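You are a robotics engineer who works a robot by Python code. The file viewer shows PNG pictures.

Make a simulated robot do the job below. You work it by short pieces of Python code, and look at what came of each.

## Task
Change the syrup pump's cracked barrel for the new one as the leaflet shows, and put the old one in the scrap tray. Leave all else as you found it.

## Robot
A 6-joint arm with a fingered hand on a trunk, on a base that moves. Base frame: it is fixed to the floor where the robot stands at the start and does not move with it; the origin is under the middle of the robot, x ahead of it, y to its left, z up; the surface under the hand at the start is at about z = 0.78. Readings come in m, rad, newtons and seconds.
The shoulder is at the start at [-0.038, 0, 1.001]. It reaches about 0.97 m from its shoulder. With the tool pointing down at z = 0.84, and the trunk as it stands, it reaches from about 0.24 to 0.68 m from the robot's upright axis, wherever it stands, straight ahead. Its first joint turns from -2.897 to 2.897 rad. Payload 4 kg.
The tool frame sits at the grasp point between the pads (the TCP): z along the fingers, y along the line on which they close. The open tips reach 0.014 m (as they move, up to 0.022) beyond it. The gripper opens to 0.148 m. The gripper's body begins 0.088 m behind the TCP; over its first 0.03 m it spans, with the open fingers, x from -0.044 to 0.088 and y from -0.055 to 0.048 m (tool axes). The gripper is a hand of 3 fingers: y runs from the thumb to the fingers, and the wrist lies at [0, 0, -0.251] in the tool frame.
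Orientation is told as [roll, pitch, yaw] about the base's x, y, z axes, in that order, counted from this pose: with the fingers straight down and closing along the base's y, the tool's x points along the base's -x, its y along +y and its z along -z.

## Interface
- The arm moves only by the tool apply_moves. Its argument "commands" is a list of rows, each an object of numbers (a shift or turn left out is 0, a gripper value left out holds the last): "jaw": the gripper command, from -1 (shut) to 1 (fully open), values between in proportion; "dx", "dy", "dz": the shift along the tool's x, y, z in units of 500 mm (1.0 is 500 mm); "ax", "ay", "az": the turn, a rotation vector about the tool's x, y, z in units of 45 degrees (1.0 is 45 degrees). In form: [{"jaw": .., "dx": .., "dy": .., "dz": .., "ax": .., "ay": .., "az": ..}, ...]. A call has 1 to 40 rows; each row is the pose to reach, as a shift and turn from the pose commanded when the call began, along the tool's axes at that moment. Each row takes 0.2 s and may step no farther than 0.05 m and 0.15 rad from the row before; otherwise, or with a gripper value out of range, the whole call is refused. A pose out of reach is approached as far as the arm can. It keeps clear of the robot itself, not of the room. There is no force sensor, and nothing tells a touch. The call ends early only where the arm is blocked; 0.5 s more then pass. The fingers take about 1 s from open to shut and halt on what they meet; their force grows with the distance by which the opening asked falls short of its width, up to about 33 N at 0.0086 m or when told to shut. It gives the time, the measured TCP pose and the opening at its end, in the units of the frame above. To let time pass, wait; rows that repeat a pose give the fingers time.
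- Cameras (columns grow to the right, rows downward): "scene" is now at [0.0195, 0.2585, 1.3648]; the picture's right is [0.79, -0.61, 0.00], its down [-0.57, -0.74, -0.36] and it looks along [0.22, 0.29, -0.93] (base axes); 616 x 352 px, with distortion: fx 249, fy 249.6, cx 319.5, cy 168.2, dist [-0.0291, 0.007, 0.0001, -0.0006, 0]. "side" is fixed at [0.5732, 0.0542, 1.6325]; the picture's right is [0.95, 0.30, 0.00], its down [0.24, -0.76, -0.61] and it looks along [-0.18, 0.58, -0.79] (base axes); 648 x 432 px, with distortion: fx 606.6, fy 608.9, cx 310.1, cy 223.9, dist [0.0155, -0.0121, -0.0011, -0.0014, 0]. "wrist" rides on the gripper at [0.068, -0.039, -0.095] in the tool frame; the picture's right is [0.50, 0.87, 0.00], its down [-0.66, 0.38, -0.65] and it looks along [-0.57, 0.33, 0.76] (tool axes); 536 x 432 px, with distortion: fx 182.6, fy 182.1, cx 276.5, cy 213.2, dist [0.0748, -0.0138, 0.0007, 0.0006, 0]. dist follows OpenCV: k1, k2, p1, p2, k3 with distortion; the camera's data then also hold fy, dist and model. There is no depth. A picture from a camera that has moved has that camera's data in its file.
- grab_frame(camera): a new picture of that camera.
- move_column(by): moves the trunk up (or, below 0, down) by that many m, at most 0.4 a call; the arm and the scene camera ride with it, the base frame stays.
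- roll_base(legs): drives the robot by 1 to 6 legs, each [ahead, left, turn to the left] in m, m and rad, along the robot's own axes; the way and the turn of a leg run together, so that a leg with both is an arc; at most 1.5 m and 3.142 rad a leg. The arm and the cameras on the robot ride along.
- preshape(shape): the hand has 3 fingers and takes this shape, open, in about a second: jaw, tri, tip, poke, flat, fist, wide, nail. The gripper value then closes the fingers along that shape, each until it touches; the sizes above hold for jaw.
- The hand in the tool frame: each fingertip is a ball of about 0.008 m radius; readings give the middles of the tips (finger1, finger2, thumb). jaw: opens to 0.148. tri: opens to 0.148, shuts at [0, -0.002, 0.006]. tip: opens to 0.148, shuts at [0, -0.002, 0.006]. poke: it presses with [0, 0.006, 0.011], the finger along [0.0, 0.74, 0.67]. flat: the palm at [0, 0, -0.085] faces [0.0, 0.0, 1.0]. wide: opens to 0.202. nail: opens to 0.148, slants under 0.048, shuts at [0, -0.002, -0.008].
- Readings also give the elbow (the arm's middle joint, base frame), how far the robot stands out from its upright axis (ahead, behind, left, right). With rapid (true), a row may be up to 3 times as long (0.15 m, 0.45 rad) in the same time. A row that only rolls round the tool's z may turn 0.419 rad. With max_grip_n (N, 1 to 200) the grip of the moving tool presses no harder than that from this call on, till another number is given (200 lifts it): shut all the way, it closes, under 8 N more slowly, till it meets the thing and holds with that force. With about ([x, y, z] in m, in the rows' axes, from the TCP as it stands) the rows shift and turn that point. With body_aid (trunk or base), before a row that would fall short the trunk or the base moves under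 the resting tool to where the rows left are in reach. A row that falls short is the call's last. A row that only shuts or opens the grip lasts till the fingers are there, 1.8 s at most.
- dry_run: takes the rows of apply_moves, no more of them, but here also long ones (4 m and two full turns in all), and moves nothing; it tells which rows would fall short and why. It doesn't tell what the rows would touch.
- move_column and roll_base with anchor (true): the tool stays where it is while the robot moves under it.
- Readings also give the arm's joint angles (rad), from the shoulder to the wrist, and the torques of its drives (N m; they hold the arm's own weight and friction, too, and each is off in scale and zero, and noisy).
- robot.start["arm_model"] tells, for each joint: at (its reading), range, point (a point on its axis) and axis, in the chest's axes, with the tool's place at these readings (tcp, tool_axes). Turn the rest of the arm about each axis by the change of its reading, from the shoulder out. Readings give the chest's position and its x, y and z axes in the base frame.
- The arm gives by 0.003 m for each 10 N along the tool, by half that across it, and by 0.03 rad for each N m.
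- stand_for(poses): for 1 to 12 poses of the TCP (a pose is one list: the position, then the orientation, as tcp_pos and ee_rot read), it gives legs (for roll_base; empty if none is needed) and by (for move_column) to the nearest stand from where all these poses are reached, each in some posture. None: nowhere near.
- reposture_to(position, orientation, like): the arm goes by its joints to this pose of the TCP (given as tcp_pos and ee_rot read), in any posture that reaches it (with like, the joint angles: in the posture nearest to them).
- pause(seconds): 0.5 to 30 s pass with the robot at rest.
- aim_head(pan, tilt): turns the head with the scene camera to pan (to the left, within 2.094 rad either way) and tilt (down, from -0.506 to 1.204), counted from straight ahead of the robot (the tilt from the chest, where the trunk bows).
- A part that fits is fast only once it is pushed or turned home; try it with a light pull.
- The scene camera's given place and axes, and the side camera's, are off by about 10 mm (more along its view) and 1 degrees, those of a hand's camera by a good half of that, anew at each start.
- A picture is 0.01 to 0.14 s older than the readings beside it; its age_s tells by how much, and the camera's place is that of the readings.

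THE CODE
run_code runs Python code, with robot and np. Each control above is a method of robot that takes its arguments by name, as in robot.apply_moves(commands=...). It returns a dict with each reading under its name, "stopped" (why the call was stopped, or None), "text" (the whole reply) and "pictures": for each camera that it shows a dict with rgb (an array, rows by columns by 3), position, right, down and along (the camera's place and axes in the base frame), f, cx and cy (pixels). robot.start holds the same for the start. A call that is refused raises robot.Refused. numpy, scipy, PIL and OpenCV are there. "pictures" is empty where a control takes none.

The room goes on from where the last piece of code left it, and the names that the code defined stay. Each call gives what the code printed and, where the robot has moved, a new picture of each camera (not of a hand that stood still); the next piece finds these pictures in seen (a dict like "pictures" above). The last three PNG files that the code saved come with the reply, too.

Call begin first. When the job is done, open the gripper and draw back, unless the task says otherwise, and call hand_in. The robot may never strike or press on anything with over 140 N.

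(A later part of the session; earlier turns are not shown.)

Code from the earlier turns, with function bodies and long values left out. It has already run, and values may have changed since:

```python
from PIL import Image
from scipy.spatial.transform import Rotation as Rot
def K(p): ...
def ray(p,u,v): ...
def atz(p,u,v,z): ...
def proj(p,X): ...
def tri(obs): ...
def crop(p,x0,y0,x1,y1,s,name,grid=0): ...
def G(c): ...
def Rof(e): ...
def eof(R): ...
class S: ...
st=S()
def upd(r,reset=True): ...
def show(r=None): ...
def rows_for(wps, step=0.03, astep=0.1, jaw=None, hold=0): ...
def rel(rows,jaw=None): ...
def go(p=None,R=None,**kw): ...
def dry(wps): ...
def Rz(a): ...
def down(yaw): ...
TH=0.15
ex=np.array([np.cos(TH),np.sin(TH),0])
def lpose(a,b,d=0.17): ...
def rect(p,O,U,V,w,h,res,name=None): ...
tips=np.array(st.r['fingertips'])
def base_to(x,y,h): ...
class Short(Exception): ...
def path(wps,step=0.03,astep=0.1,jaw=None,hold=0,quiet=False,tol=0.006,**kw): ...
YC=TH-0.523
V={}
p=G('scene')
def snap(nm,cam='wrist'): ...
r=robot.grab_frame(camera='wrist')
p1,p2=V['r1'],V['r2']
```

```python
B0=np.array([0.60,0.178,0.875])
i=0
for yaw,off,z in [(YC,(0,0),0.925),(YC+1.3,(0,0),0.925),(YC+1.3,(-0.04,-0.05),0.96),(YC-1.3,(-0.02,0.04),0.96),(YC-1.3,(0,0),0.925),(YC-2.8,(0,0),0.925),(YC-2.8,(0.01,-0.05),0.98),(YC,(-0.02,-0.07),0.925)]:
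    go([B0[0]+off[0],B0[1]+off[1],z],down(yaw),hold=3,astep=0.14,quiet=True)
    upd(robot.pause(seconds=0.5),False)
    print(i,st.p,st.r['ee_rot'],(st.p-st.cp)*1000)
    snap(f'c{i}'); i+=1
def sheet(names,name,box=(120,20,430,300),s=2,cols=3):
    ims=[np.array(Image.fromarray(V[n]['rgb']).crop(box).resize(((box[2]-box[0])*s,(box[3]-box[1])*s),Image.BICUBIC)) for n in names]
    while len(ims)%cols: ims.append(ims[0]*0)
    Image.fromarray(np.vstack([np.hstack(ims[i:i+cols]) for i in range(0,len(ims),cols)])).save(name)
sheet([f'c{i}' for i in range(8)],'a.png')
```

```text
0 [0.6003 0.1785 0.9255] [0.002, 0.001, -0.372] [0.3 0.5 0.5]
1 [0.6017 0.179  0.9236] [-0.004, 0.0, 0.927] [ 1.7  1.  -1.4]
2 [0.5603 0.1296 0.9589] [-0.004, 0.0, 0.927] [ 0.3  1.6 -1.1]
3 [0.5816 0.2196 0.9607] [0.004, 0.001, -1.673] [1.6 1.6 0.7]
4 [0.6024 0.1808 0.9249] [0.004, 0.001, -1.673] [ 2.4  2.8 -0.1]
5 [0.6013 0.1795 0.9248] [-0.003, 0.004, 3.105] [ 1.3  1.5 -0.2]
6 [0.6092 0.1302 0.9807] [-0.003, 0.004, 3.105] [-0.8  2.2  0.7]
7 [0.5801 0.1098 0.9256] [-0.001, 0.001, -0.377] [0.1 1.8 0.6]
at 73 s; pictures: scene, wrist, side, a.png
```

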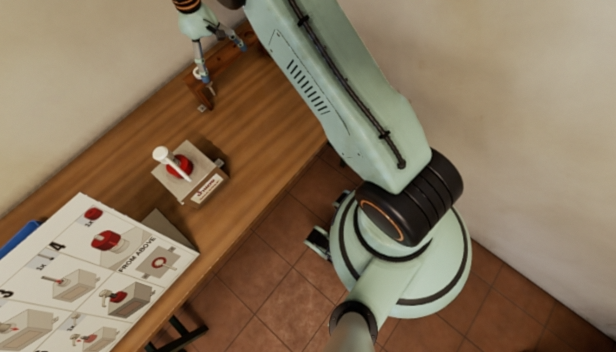

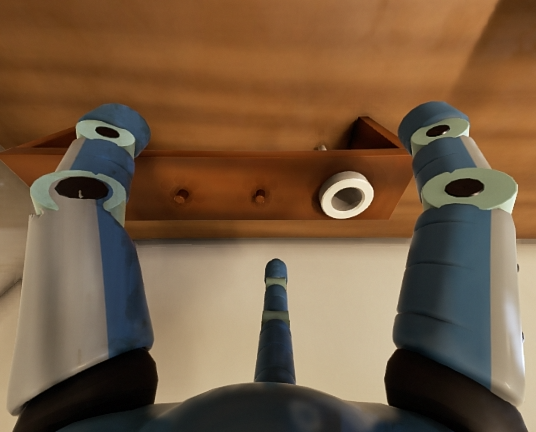

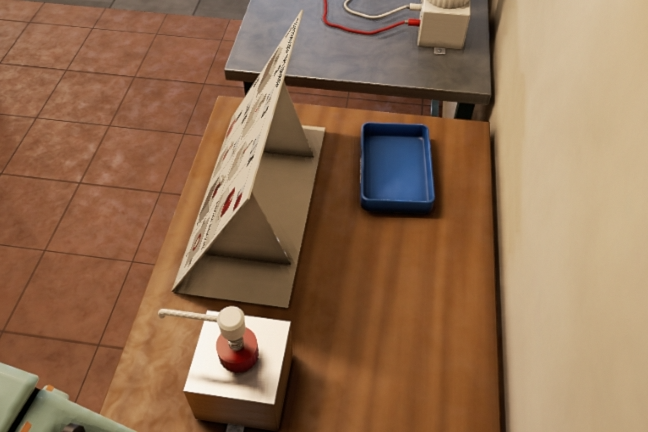

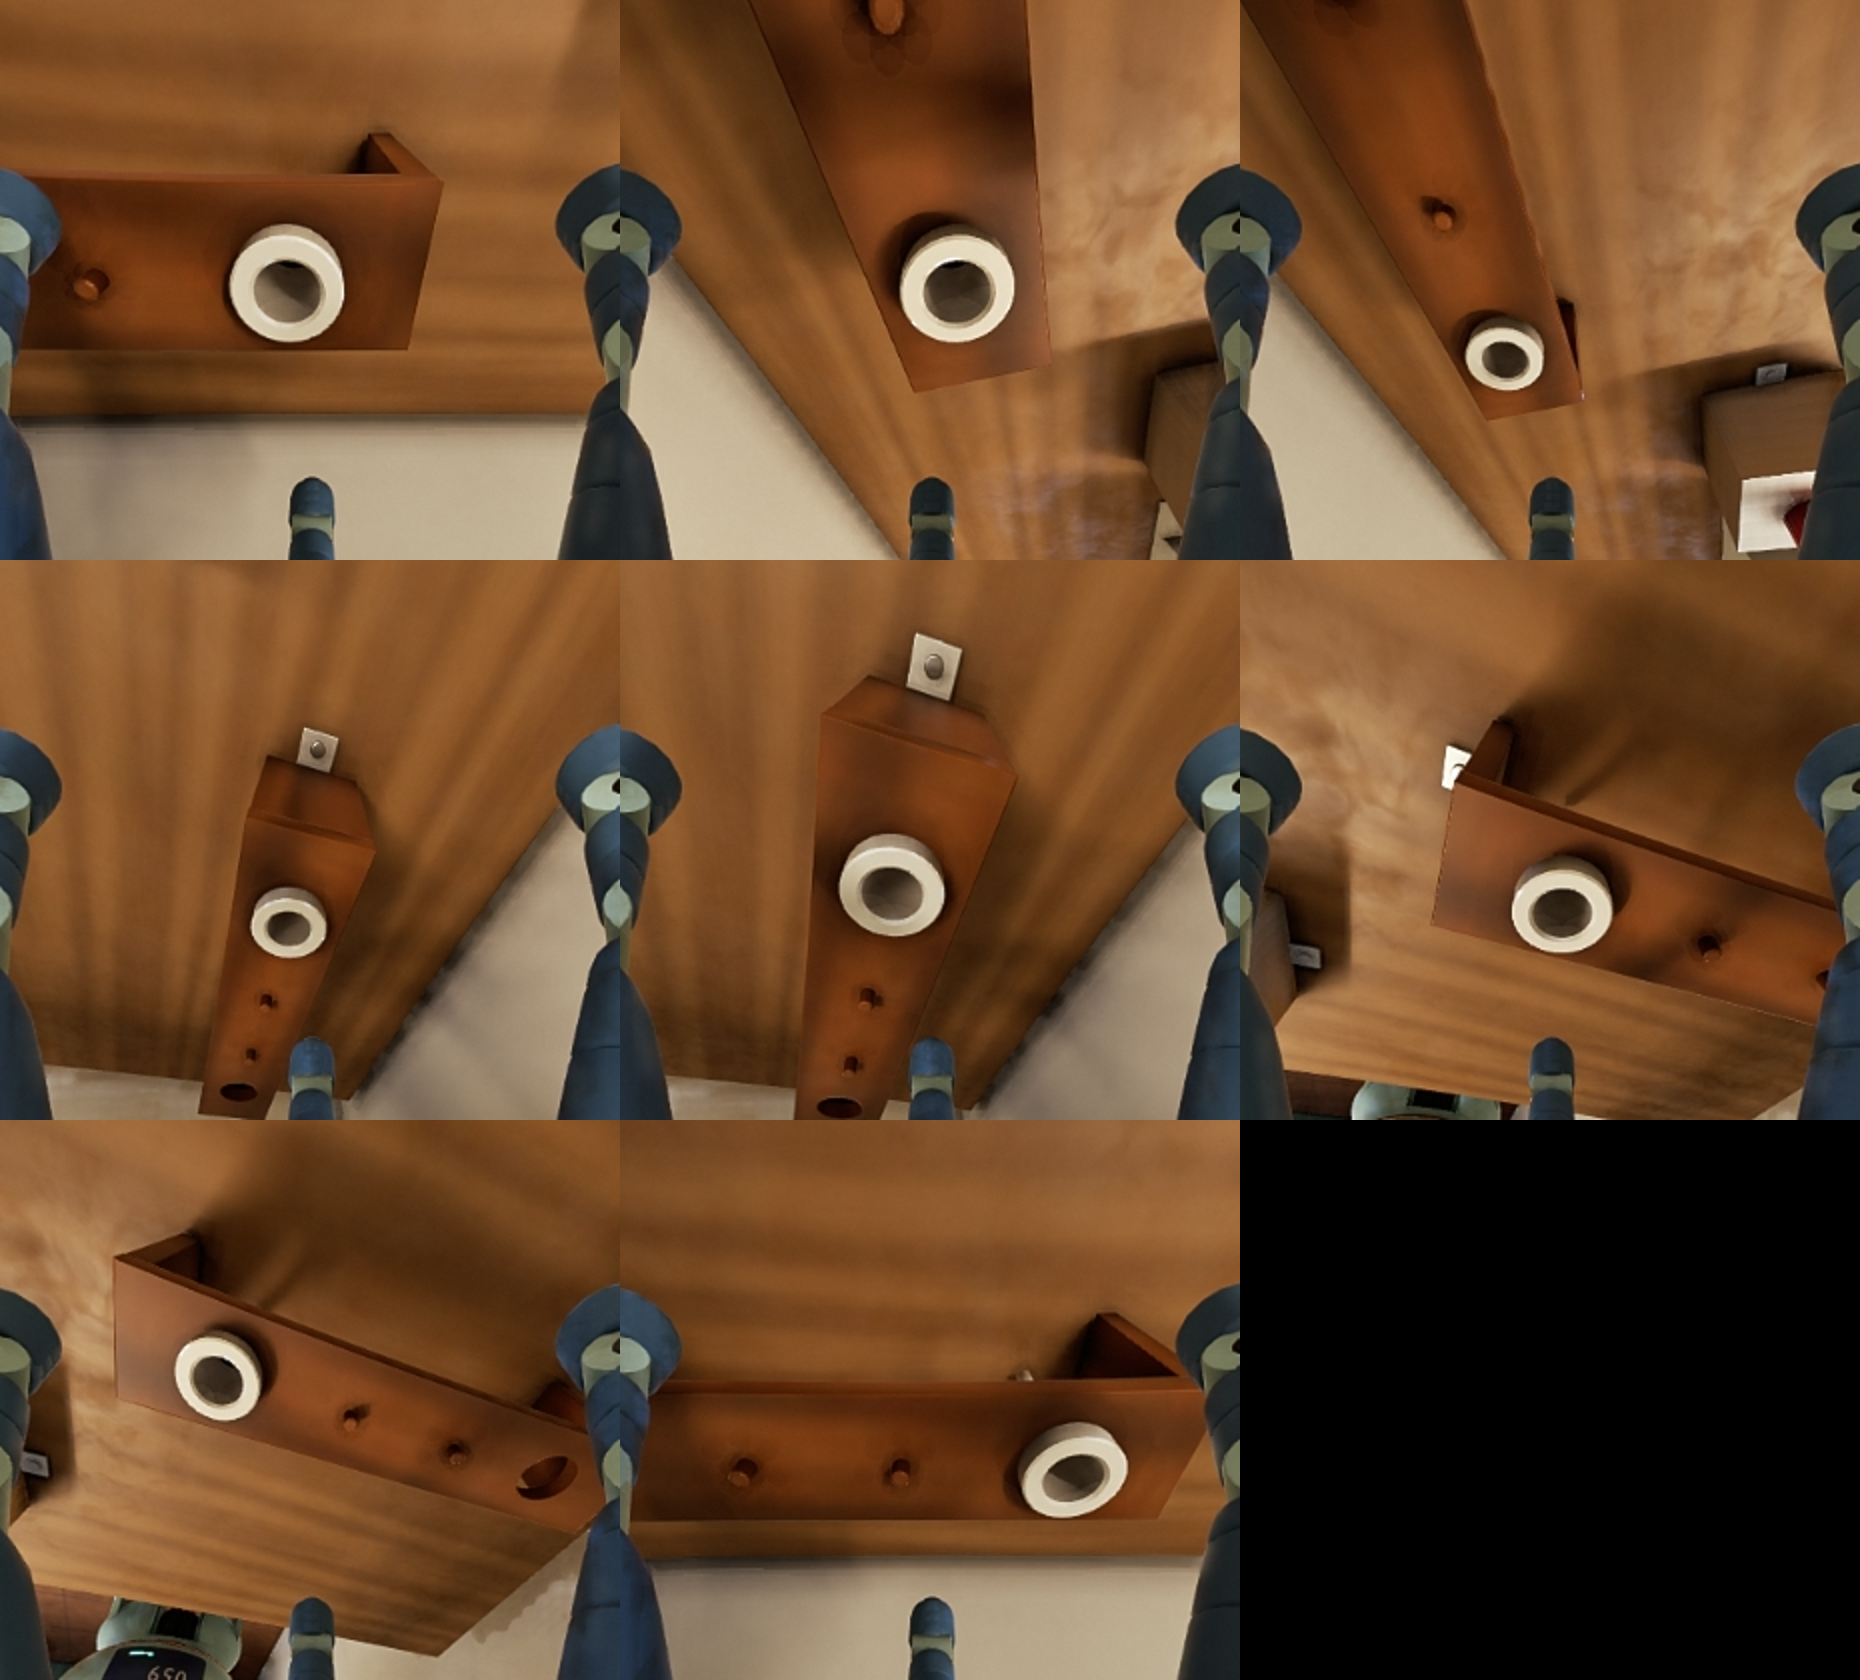

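```python
from scipy.optimize import least_squares
from scipy.ndimage import map_coordinates, gaussian_filter
def corr(p,c):
    Rc=np.stack([p['right'],p['down'],p['along']],1).astype(float)
    U,_,Vt=np.linalg.svd(Rc); Rc=U@Vt
    q=dict(p); q['position']=np.array(p['position'])+Rc@c[:3]
    Rn=Rc@Rot.from_rotvec(c[3:6]).as_matrix()
    q['right'],q['down'],q['along']=Rn[:,0],Rn[:,1],Rn[:,2]; return q
def sh(X,Y):
    c=int(X//620); r=int(Y//560)
    return f'c{r*3+c}',120+(X-c*620+.5)/2-.5,20+(Y-r*560+.5)/2-.5
OB={'B':[(287,287),(957,288),(1504,357),(289,928),(891,892),(1562,911),(217,1378),(1074,1474)],
'p1':[(86,289),(886,18),(1442,220),(265,1003),(866,1002),(1711,952),(351,1422),(900,1476)],
'p2':[(250,1058),(849,1068),(458,1457),(739,1476)],
'fl':[(443,182),(1051,365),(1583,400),(245,822),(822,715),(1432,924),(115,1398)],
'bl':[(408,349),(916,392),(1490,420),(375,852),(1017,777),(1459,779),(114,1257),(1157,1518)],
'sc':[(317,749),(934,666)],'H':[(238,1092),(840,1108),(546,1477)]}
OB={k:[sh(*x) for x in v] for k,v in OB.items()}
OB['B']+=[('r1',385.6,186.8),('r2',270.6,235.6)]
OB['p1']+=[('r1',316,186.8),('r2',211,235)]
OB['p2']+=[('r1',254.5,187.2),('r2',153.8,236)]
OB['H']+=[('r1',194.8,182)]
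OB['fl']+=[('r2',315,209)];OB['bl']+=[('r2',309,245)];OB['sc']+=[('r2',310,182.6)]
keys=list(OB)
X0=[tri([(V[n],u,v) for n,u,v in OB[k]])[0] for k in keys]
def res(x):
    c=x[:6]; X=x[6:].reshape(-1,3); o=[]
    for k,Xk in zip(keys,X):
        for n,u,v in OB[k]: o+=list(proj(corr(V[n],c),Xk)-[u,v])
    return np.r_[o,c[:3]/0.006*0.5,c[3:]/0.01*0.5]
x0=np.r_[np.zeros(6),np.ravel(X0)]
print('rms0',np.sqrt(np.mean(res(x0)**2)))
so=least_squares(res,x0,loss='soft_l1',f_scale=0.7,x_scale=1e-3)
print('rms',np.sqrt(np.mean(so.fun**2)),'c',so.x[:6])
print('sd',np.sqrt(np.diag(np.linalg.inv(so.jac.T@so.jac)))[:9]*0.5)
CC=so.x[:6].copy()
for k,X in zip(keys,so.x[6:].reshape(-1,3)): print(k,X)
print(so.fun[:20].reshape(-1,2))
```

```text
rms0 2.384255337922553
rms 0.904135353173398 c [0.0002 0.007  0.0023 0.0014 0.0022 0.0118]
sd [0.0004 0.0046 0.0054 0.0028 0.0022 0.0023 0.0002 0.0002 0.0071]
B [0.5907 0.1687 0.9012]
p1 [0.6015 0.1    0.8997]
p2 [0.6105 0.0347 0.8987]
fl [0.5531 0.2131 0.8931]
bl [0.6153 0.2221 0.8924]
sc [0.5828 0.2303 0.7834]
H [ 0.6192 -0.0304  0.8912]
[[ 0.3811  1.1095]
 [ 0.587   0.773 ]
 [ 1.4091  0.5544]
 [ 0.5881 -0.8366]
 [-0.3755 -0.2626]
 [ 0.2881 -0.1722]
 [ 1.1827  1.262 ]
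 [-3.1308  1.683 ]
 [-0.8891 -0.497 ]
 [ 0.0502 -0.496 ]]
at 73 s; pictures: none, as the robot has not moved
```

```python
def settle(t=0.5): upd(robot.pause(seconds=t),False)
go([0.55,0.15,1.04],down(YC+0.6),quiet=True)
PU=np.array([0.372,0.372])
views=[([0.37,0.372,1.03],down(YC)),([0.372,0.372,1.03],down(YC+1.57)),([0.39,0.27,1.02],down(YC+1.57)),([0.40,0.22,0.93],down(YC+1.57))]
for i,(P,R) in enumerate(views):
    go(P,R,hold=2,quiet=True); settle(); snap(f'p{i}'); print(st.p,st.r['ee_rot'],(st.p-st.cp)*1000)
sheet([f'p{i}' for i in range(4)],'a.png',box=(120,20,430,320),s=3,cols=2)
```

```text
[0.369  0.3734 1.0291] [0.003, -0.001, -0.373] [-1.   1.4 -0.9]
[0.3727 0.3726 1.0295] [-0.003, 0.0, 1.193] [ 0.7  0.6 -0.5]
[0.3906 0.2699 1.0189] [-0.003, 0.0, 1.193] [ 0.6 -0.1 -1.1]
[0.402  0.2237 0.9302] [-0.003, 0.0, 1.193] [2.  3.7 0.2]
at 86 s; pictures: scene, wrist, side, a.png
```

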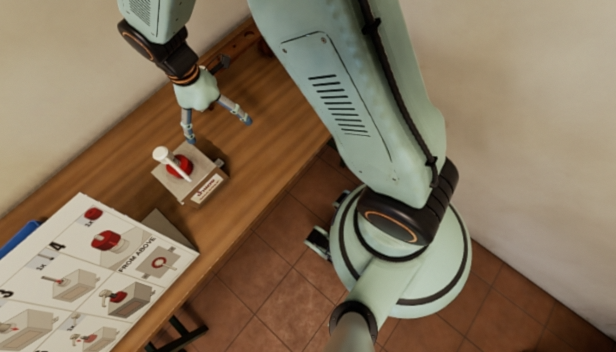

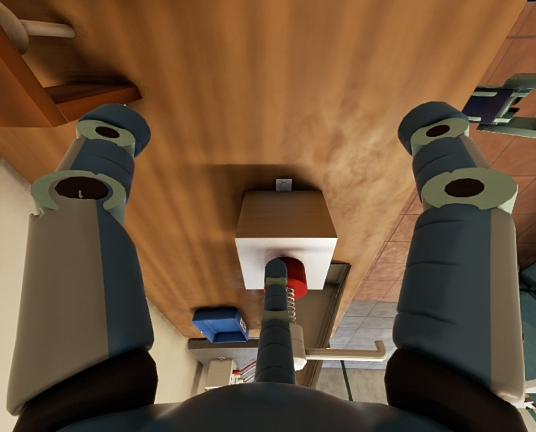

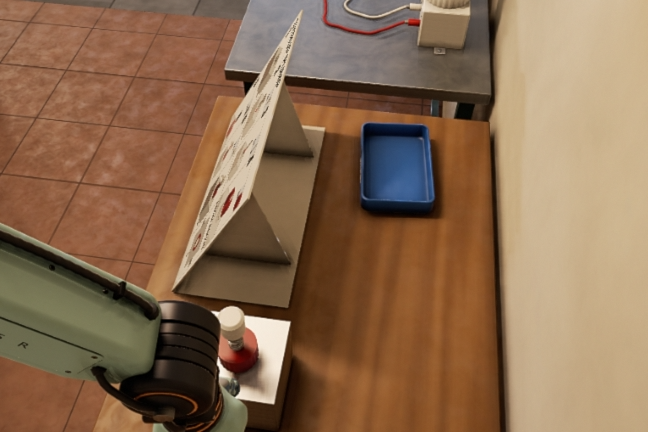

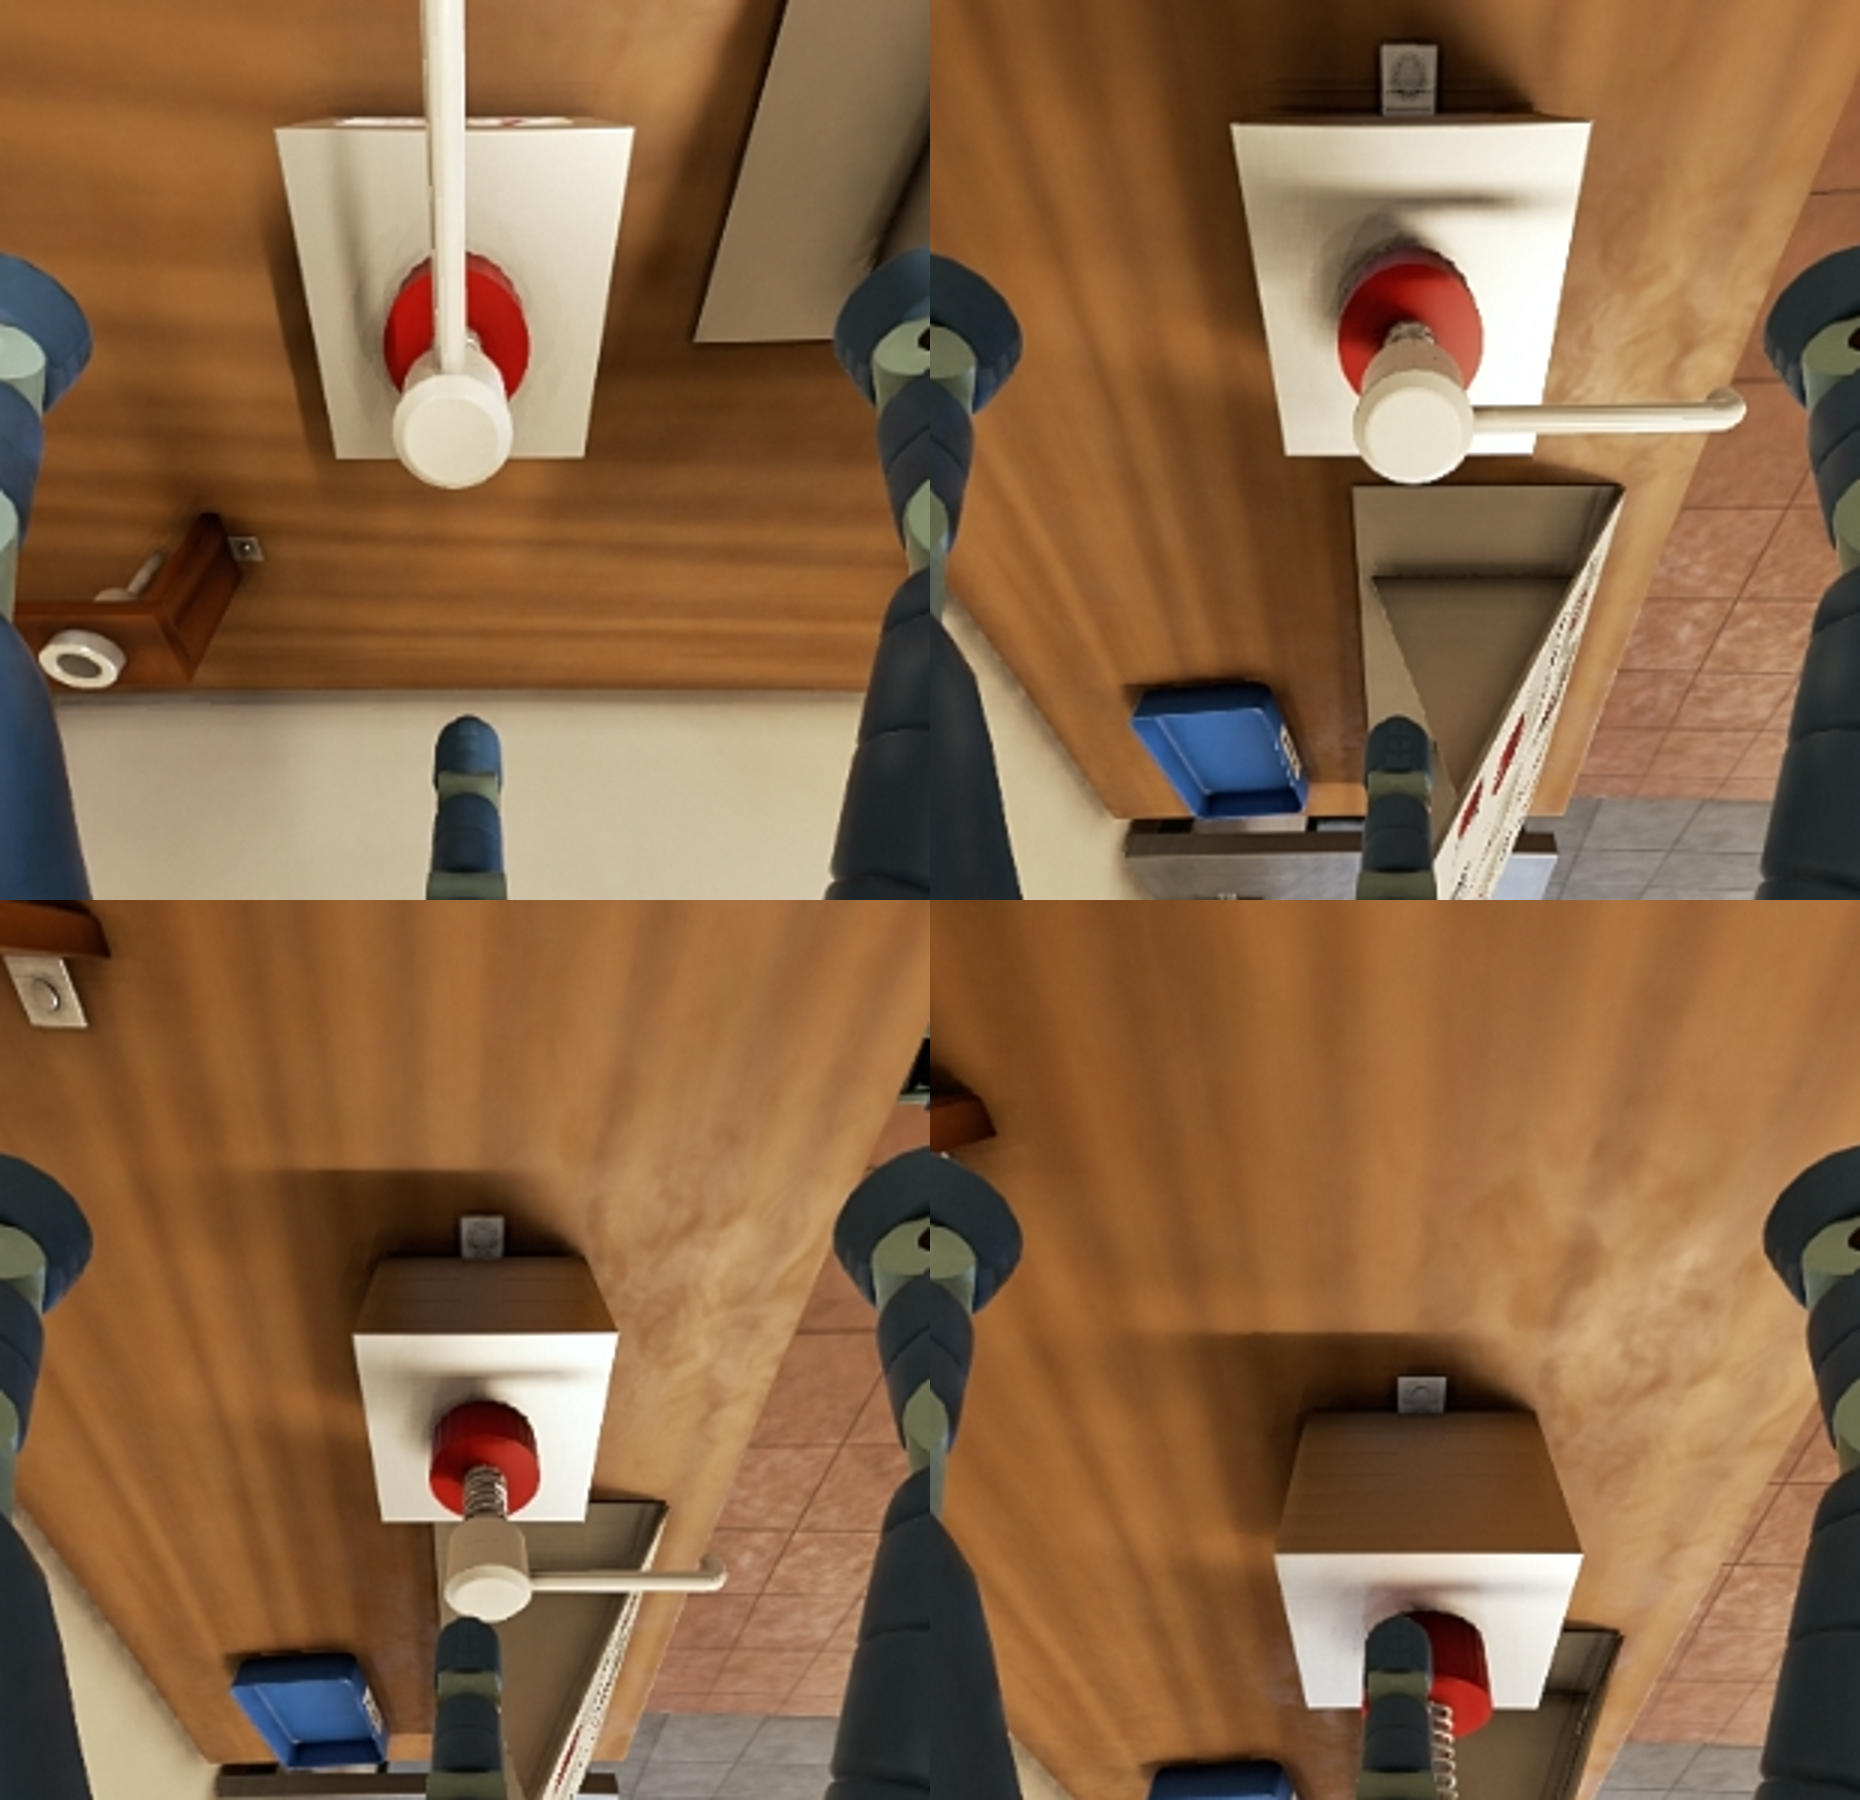

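```python
Rt=Rot.from_rotvec(ex*np.radians(45)).as_matrix()@down(YC+1.57)
print(Rt[:,2])
go([0.40,0.22,0.98],quiet=True)
go([0.385,0.25,0.98],Rt,quiet=True,hold=2); settle(); snap('p4'); show()
go([0.378,0.305,0.975],Rt,quiet=True,hold=2); settle(); snap('p5'); show()
crop(V['p5'],170,60,400,280,7,'a.png',10)
crop(V['p4'],170,60,400,280,5,'b.png',10)
```

```text
[-0.1057  0.6992 -0.7071]
target [0.385 0.25  0.98 ]
time: 87.9
tcp_pos: [0.3938, 0.2386, 0.9808]
ee_rot: [0.206, -0.337, 1.16]
finger_gap: 0.1478
shape: jaw
fingertips: [[0.0712, 0.0418, 0.006], [-0.0705, 0.0414, 0.0066], [0.0001, -0.0816, 0.0062]]
joint angles: [0.047, 0.26, 0.0, 1.925, 0.524, 0.89, -3.012]
joint torques: [-0.09, -23.03, -0.15, -4.92, 0.17, 0.14, 0.01]
elbow: [0.1343, 0.1183, 1.4257]
out of reach, approached as far as the arm can: row 5 (row 5: joint 6 at its end (1 is at the shoulder); short by 0.003 m and 0.105 rad)
joints allow a turn about the tool's z of: [5.934, 0.0]
trunk travel left (down, up): [-0.25, 0.067]
robot x, y, heading: [-0.0181, 0.1004, 0.151]
stands out: [0.512, 0.293, 0.33, 0.26]
chest position: [-0.0807, 0.0916, 1.1031]
chest axes: [[0.9769, 0.148, -0.154], [-0.1498, 0.9887, -0.0001], [0.1523, 0.0232, 0.9881]]
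head pan, tilt: [-0.901, 1.199]
Traceback (most recent call last):
  File "code18", line 5, in <module>
    go([0.385,0.25,0.98],Rt,quiet=True,hold=2); settle(); snap('p4'); show()
    ~~^^^^^^^^^^^^^^^^^^^^^^^^^^^^^^^^^^^^^^^^
  File "code5", line 52, in go
    return path([(st.cp if p is None else p, st.cR if R is None else R)],**kw)
  File "code12", line 15, in path
    raise Short(f"{r['stopped']} {e:.4f} {ea:.3f}")
Short: None 0.0144 0.392
at 88 s; pictures: scene, wrist, side
```

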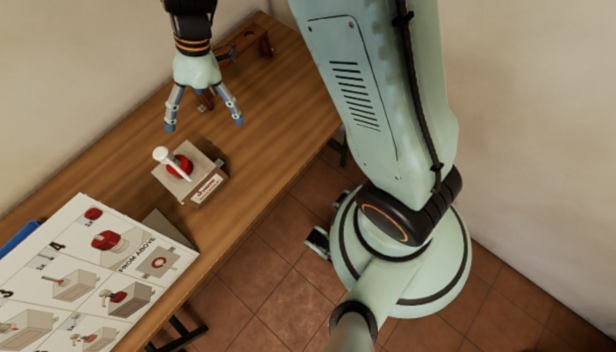

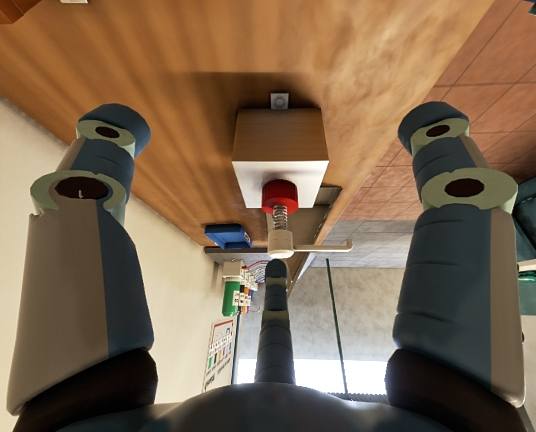

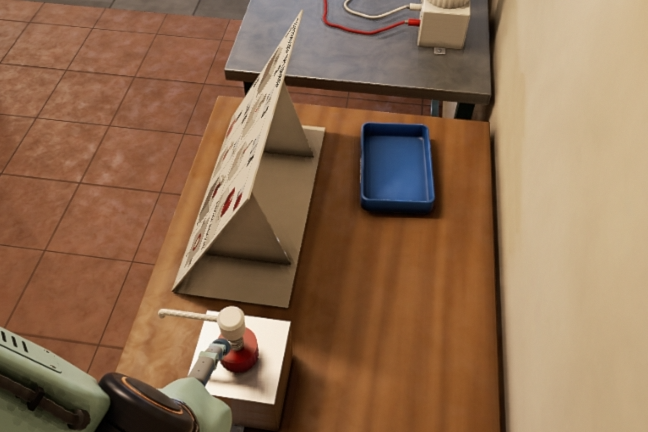

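```python
snap('p4')
def look(az,tilt):
    ax=np.array([np.sin(az),-np.cos(az),0])
    return Rot.from_rotvec(ax*tilt).as_matrix()@down(az-0.523)
def hv(az): return np.array([np.cos(az),np.sin(az),0])
Rt=look(1.15,np.radians(40)); 
P=np.r_[PU,0.985]-hv(1.15)*0.085
T=P+tips@Rt.T; print(P,T)
dry([(P-hv(1.15)*0.04+[0,0,0.02],Rt),(P,Rt)])
```

```text
[0.3373 0.2944 0.985 ] [[0.2606 0.2987 0.9542]
 [0.364  0.3557 1.0325]
 [0.3906 0.2406 0.954 ]]
would fall short: row 1, 2 (row 1: joint 6 at its end (1 is at the shoulder); short by 0.055 m and 0.454 rad; another posture of the arm reaches the last pose; with body_aid the robot looks for a place from which the rows are in reach)
fingertips at the last pose, as now bent (base frame): [[0.261, 0.298, 0.954], [0.364, 0.355, 1.033], [0.39, 0.239, 0.954]]
at 88 s; pictures: scene, wrist, side
```

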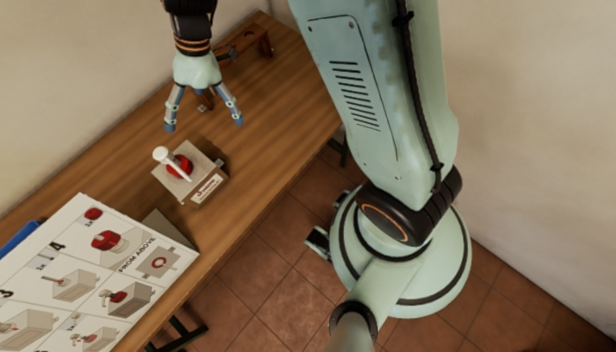

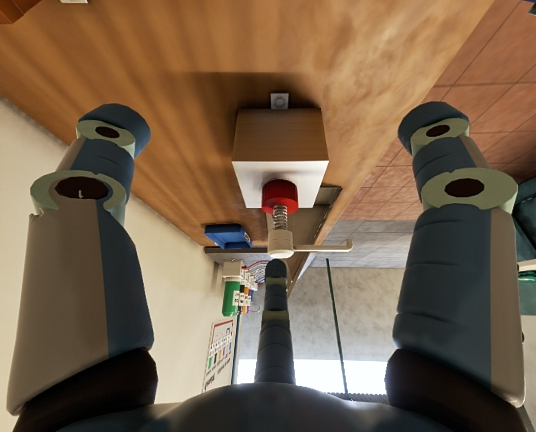

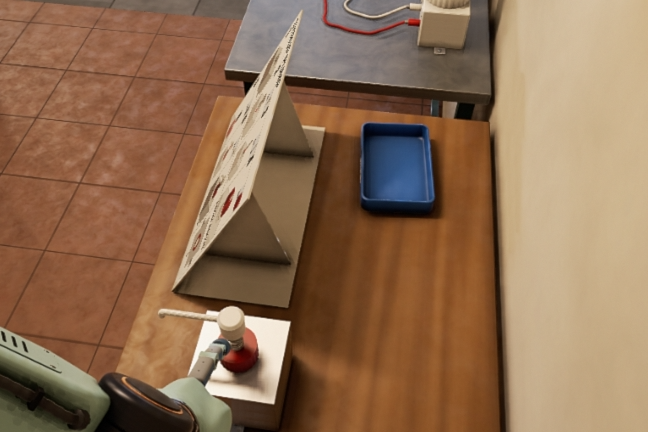

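```python
Rt=look(1.55,np.radians(22))
P=np.array([0.372,0.30,0.99])
print(P+tips@Rt.T)
dry([(st.cp,st.cR@Rz(0.2)),(P,Rt)])
```

```text
[[0.2995 0.2659 0.9692]
 [0.373  0.3783 1.0145]
 [0.4419 0.263  0.969 ]]
every row is in reach
fingertips at the last pose, as now bent (base frame): [[0.299, 0.265, 0.969], [0.373, 0.378, 1.015], [0.441, 0.262, 0.969]]
at 88 s; pictures: scene, wrist, side
```

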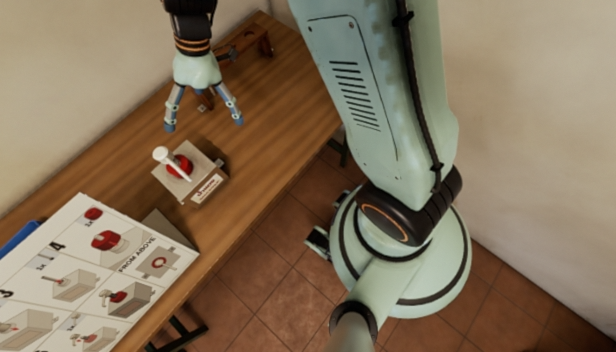

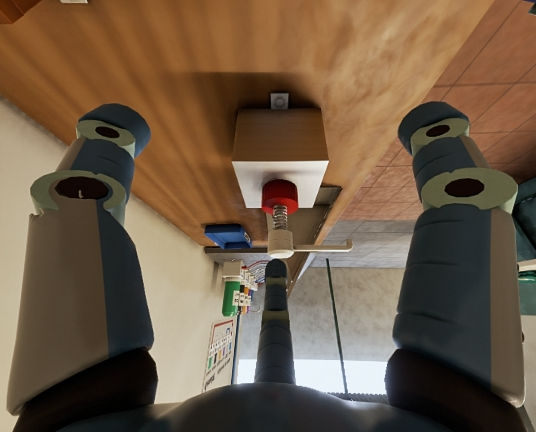

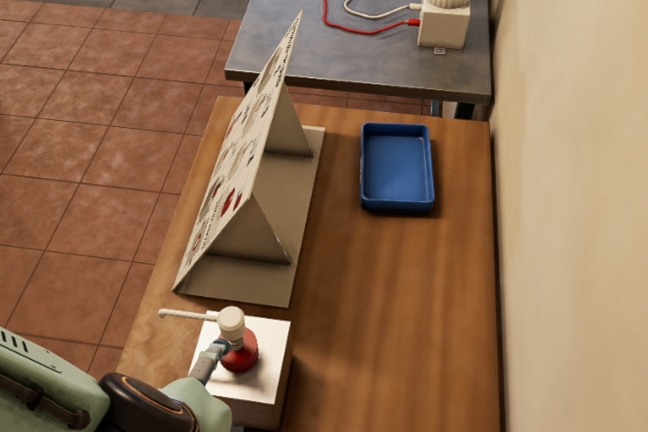

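```python
path([(st.cp+[0,0,0.01],st.cR@Rz(0.2)),(P+[0,0,0.005],Rt)],hold=2); settle(); snap('p5')
crop(V['p5'],190,50,400,260,7,'a.png',10)
go([0.42,0.28,1.06],down(0.6),quiet=True)
path([([0.45,0.30,1.06],down(-1.5)),([0.47,0.33,1.06],down(-3.4))],astep=0.14,quiet=True)
Rt=look(-3.3,np.radians(42)); P=np.r_[PU,0.985]-hv(-3.3)*0.07
print(P+tips@Rt.T)
dry([(P-hv(-3.3)*0.04+[0,0,0.02],Rt),(P,Rt)])
```

```text
t 89.6 tcp [0.3717, 0.2997, 0.9939] rot [0.201, -0.329, 0.989] gap 0.1478 stopped None
  q [-0.113, 0.182, 0.0, 2.004, 0.522, 0.763, -2.705] tau [-0.06, -20.42, -0.03, -5.27, 0.29, 0.05, -0.05] base [-0.0181, 0.1004, 0.151]
  err mm [-0.3 -0.3 -1.1] rot err [-0.0003  0.0023 -0.0041]
[[0.4558 0.2859 0.9532]
 [0.3767 0.3706 1.0348]
 [0.4781 0.4266 0.9531]]
would fall short: row 2 (row 2: joint 5 at its end (1 is at the shoulder); short by 0.011 m and 0.157 rad; another posture of the arm reaches the last pose; with body_aid the robot looks for a place from which the rows are in reach)
fingertips at the last pose, as now bent (base frame): [[0.455, 0.286, 0.953], [0.377, 0.371, 1.035], [0.478, 0.426, 0.953]]
at 98 s; pictures: scene, wrist, side, a.png
```

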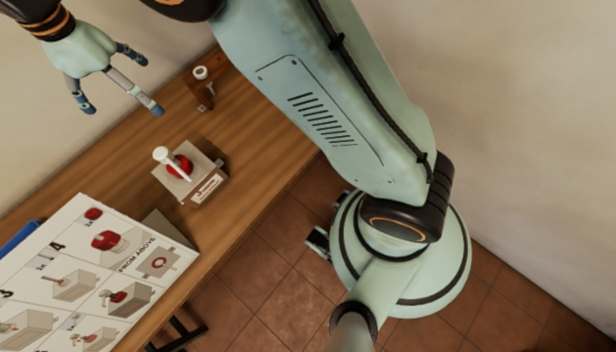

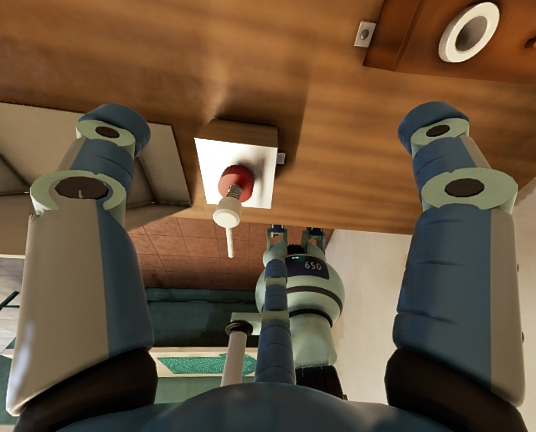

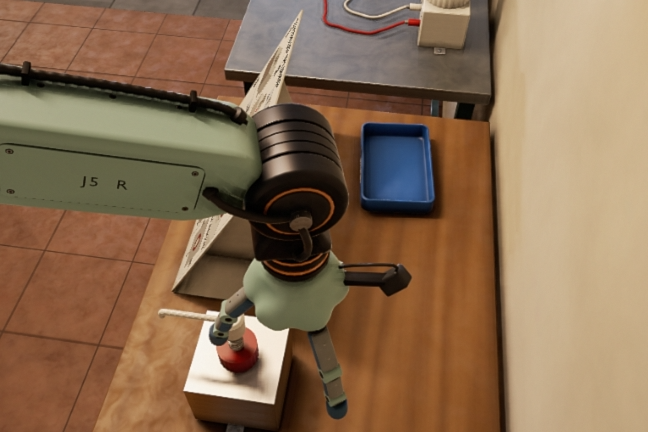

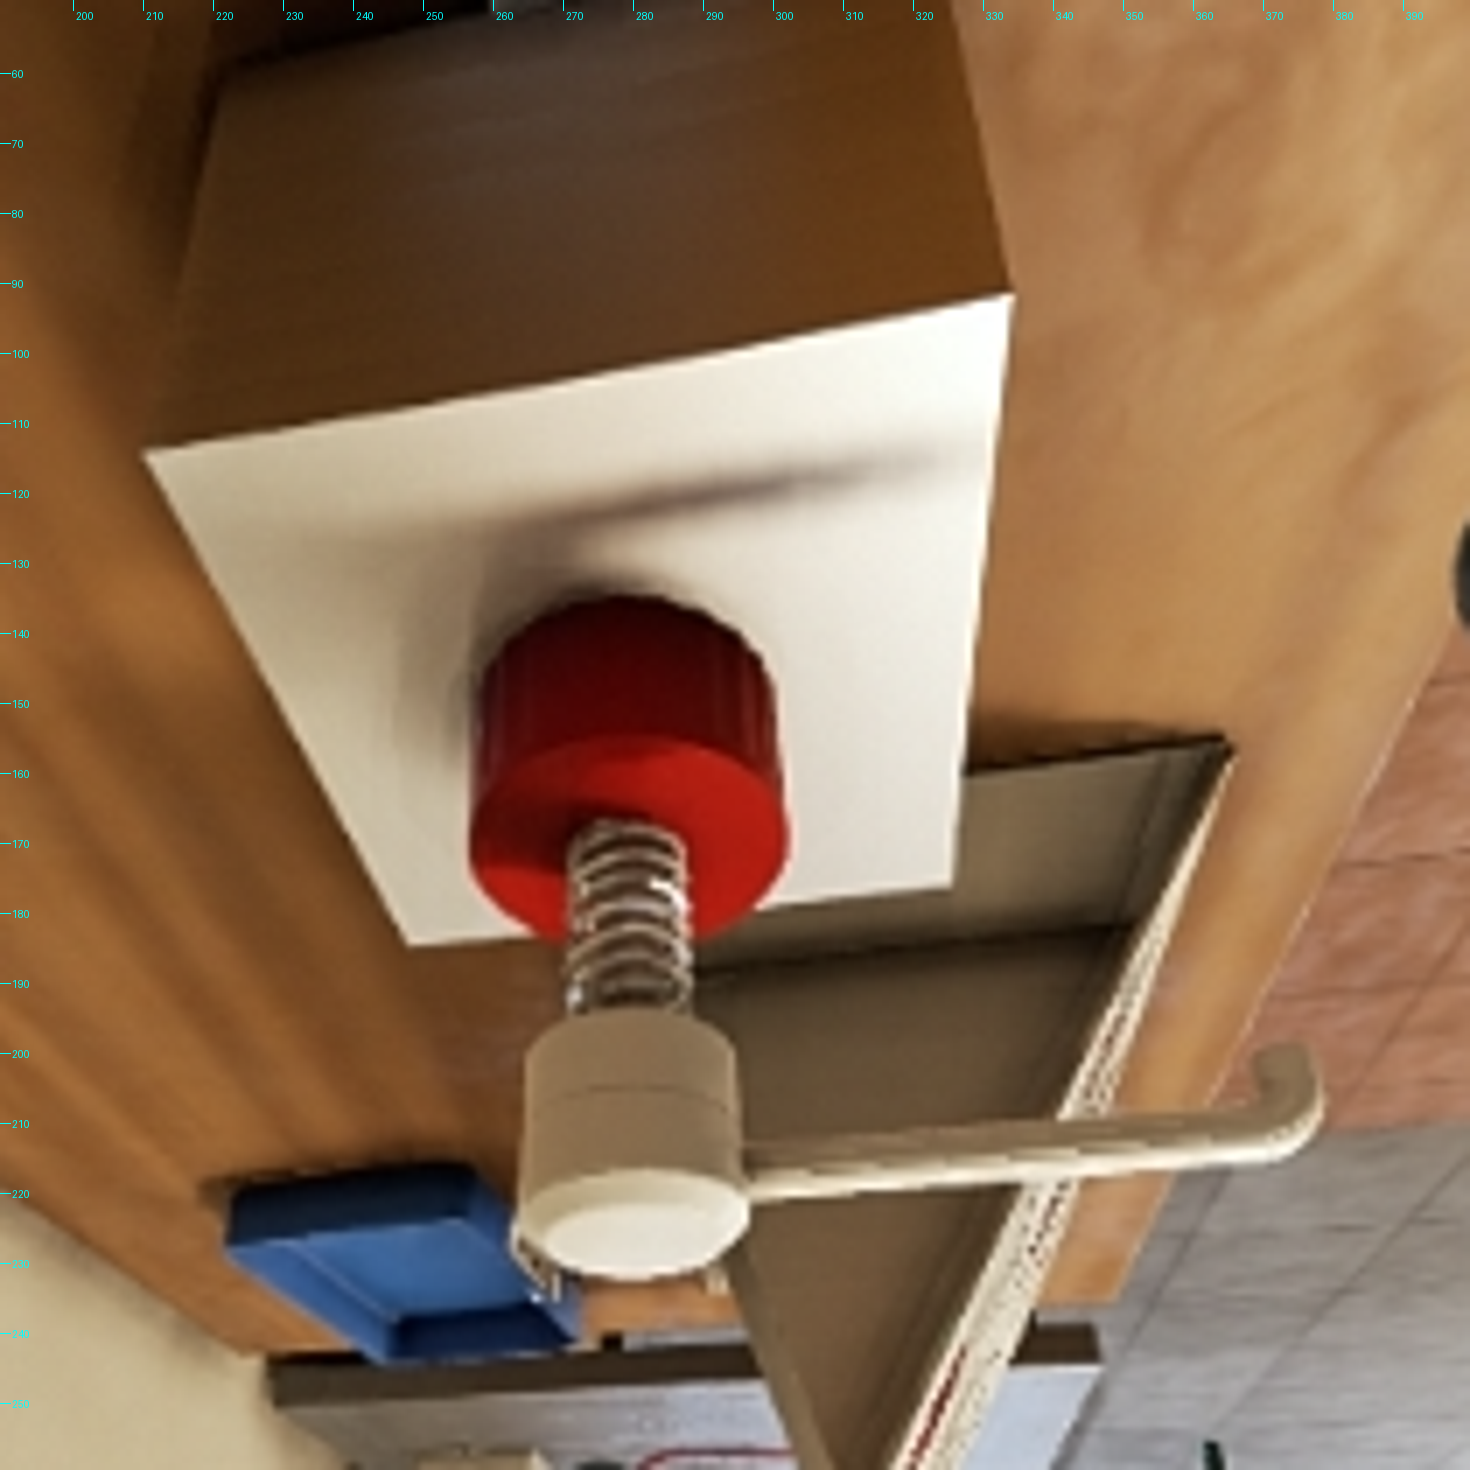

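```python
settle(); snap('p6')
Rt=look(-3.3,np.radians(30)); P=np.r_[PU,0.985]-hv(-3.3)*0.075
print(P+tips@Rt.T)
path([(P-hv(-3.3)*0.04+[0,0,0.02],Rt),(P,Rt)],hold=2); settle(); snap('p7')
crop(V['p7'],180,50,390,260,7,'a.png',10)
crop(V['p4'],200,80,380,280,6,'b.png',10)
crop(V['p6'],170,100,330,280,6,'c.png',10)
```

```text
[[0.4667 0.2842 0.9594]
 [0.3728 0.3712 1.0202]
 [0.4891 0.4248 0.9592]]
t 101.4 tcp [0.4461, 0.3588, 0.9856] rot [0.281, -0.446, 2.397] gap 0.1478 stopped None
  q [-0.234, 0.808, 0.0, 0.955, 0.227, 1.681, 2.615] tau [-1.02, -35.66, 0.07, -5.43, 0.24, 0.29, -0.02] base [-0.0181, 0.1004, 0.151]
  err mm [ 0.039  -1.3691  0.6   ] rot err [-0.0015 -0.0013  0.0013]
at 102 s; pictures: scene, wrist, side, a.png, b.png, c.png
```

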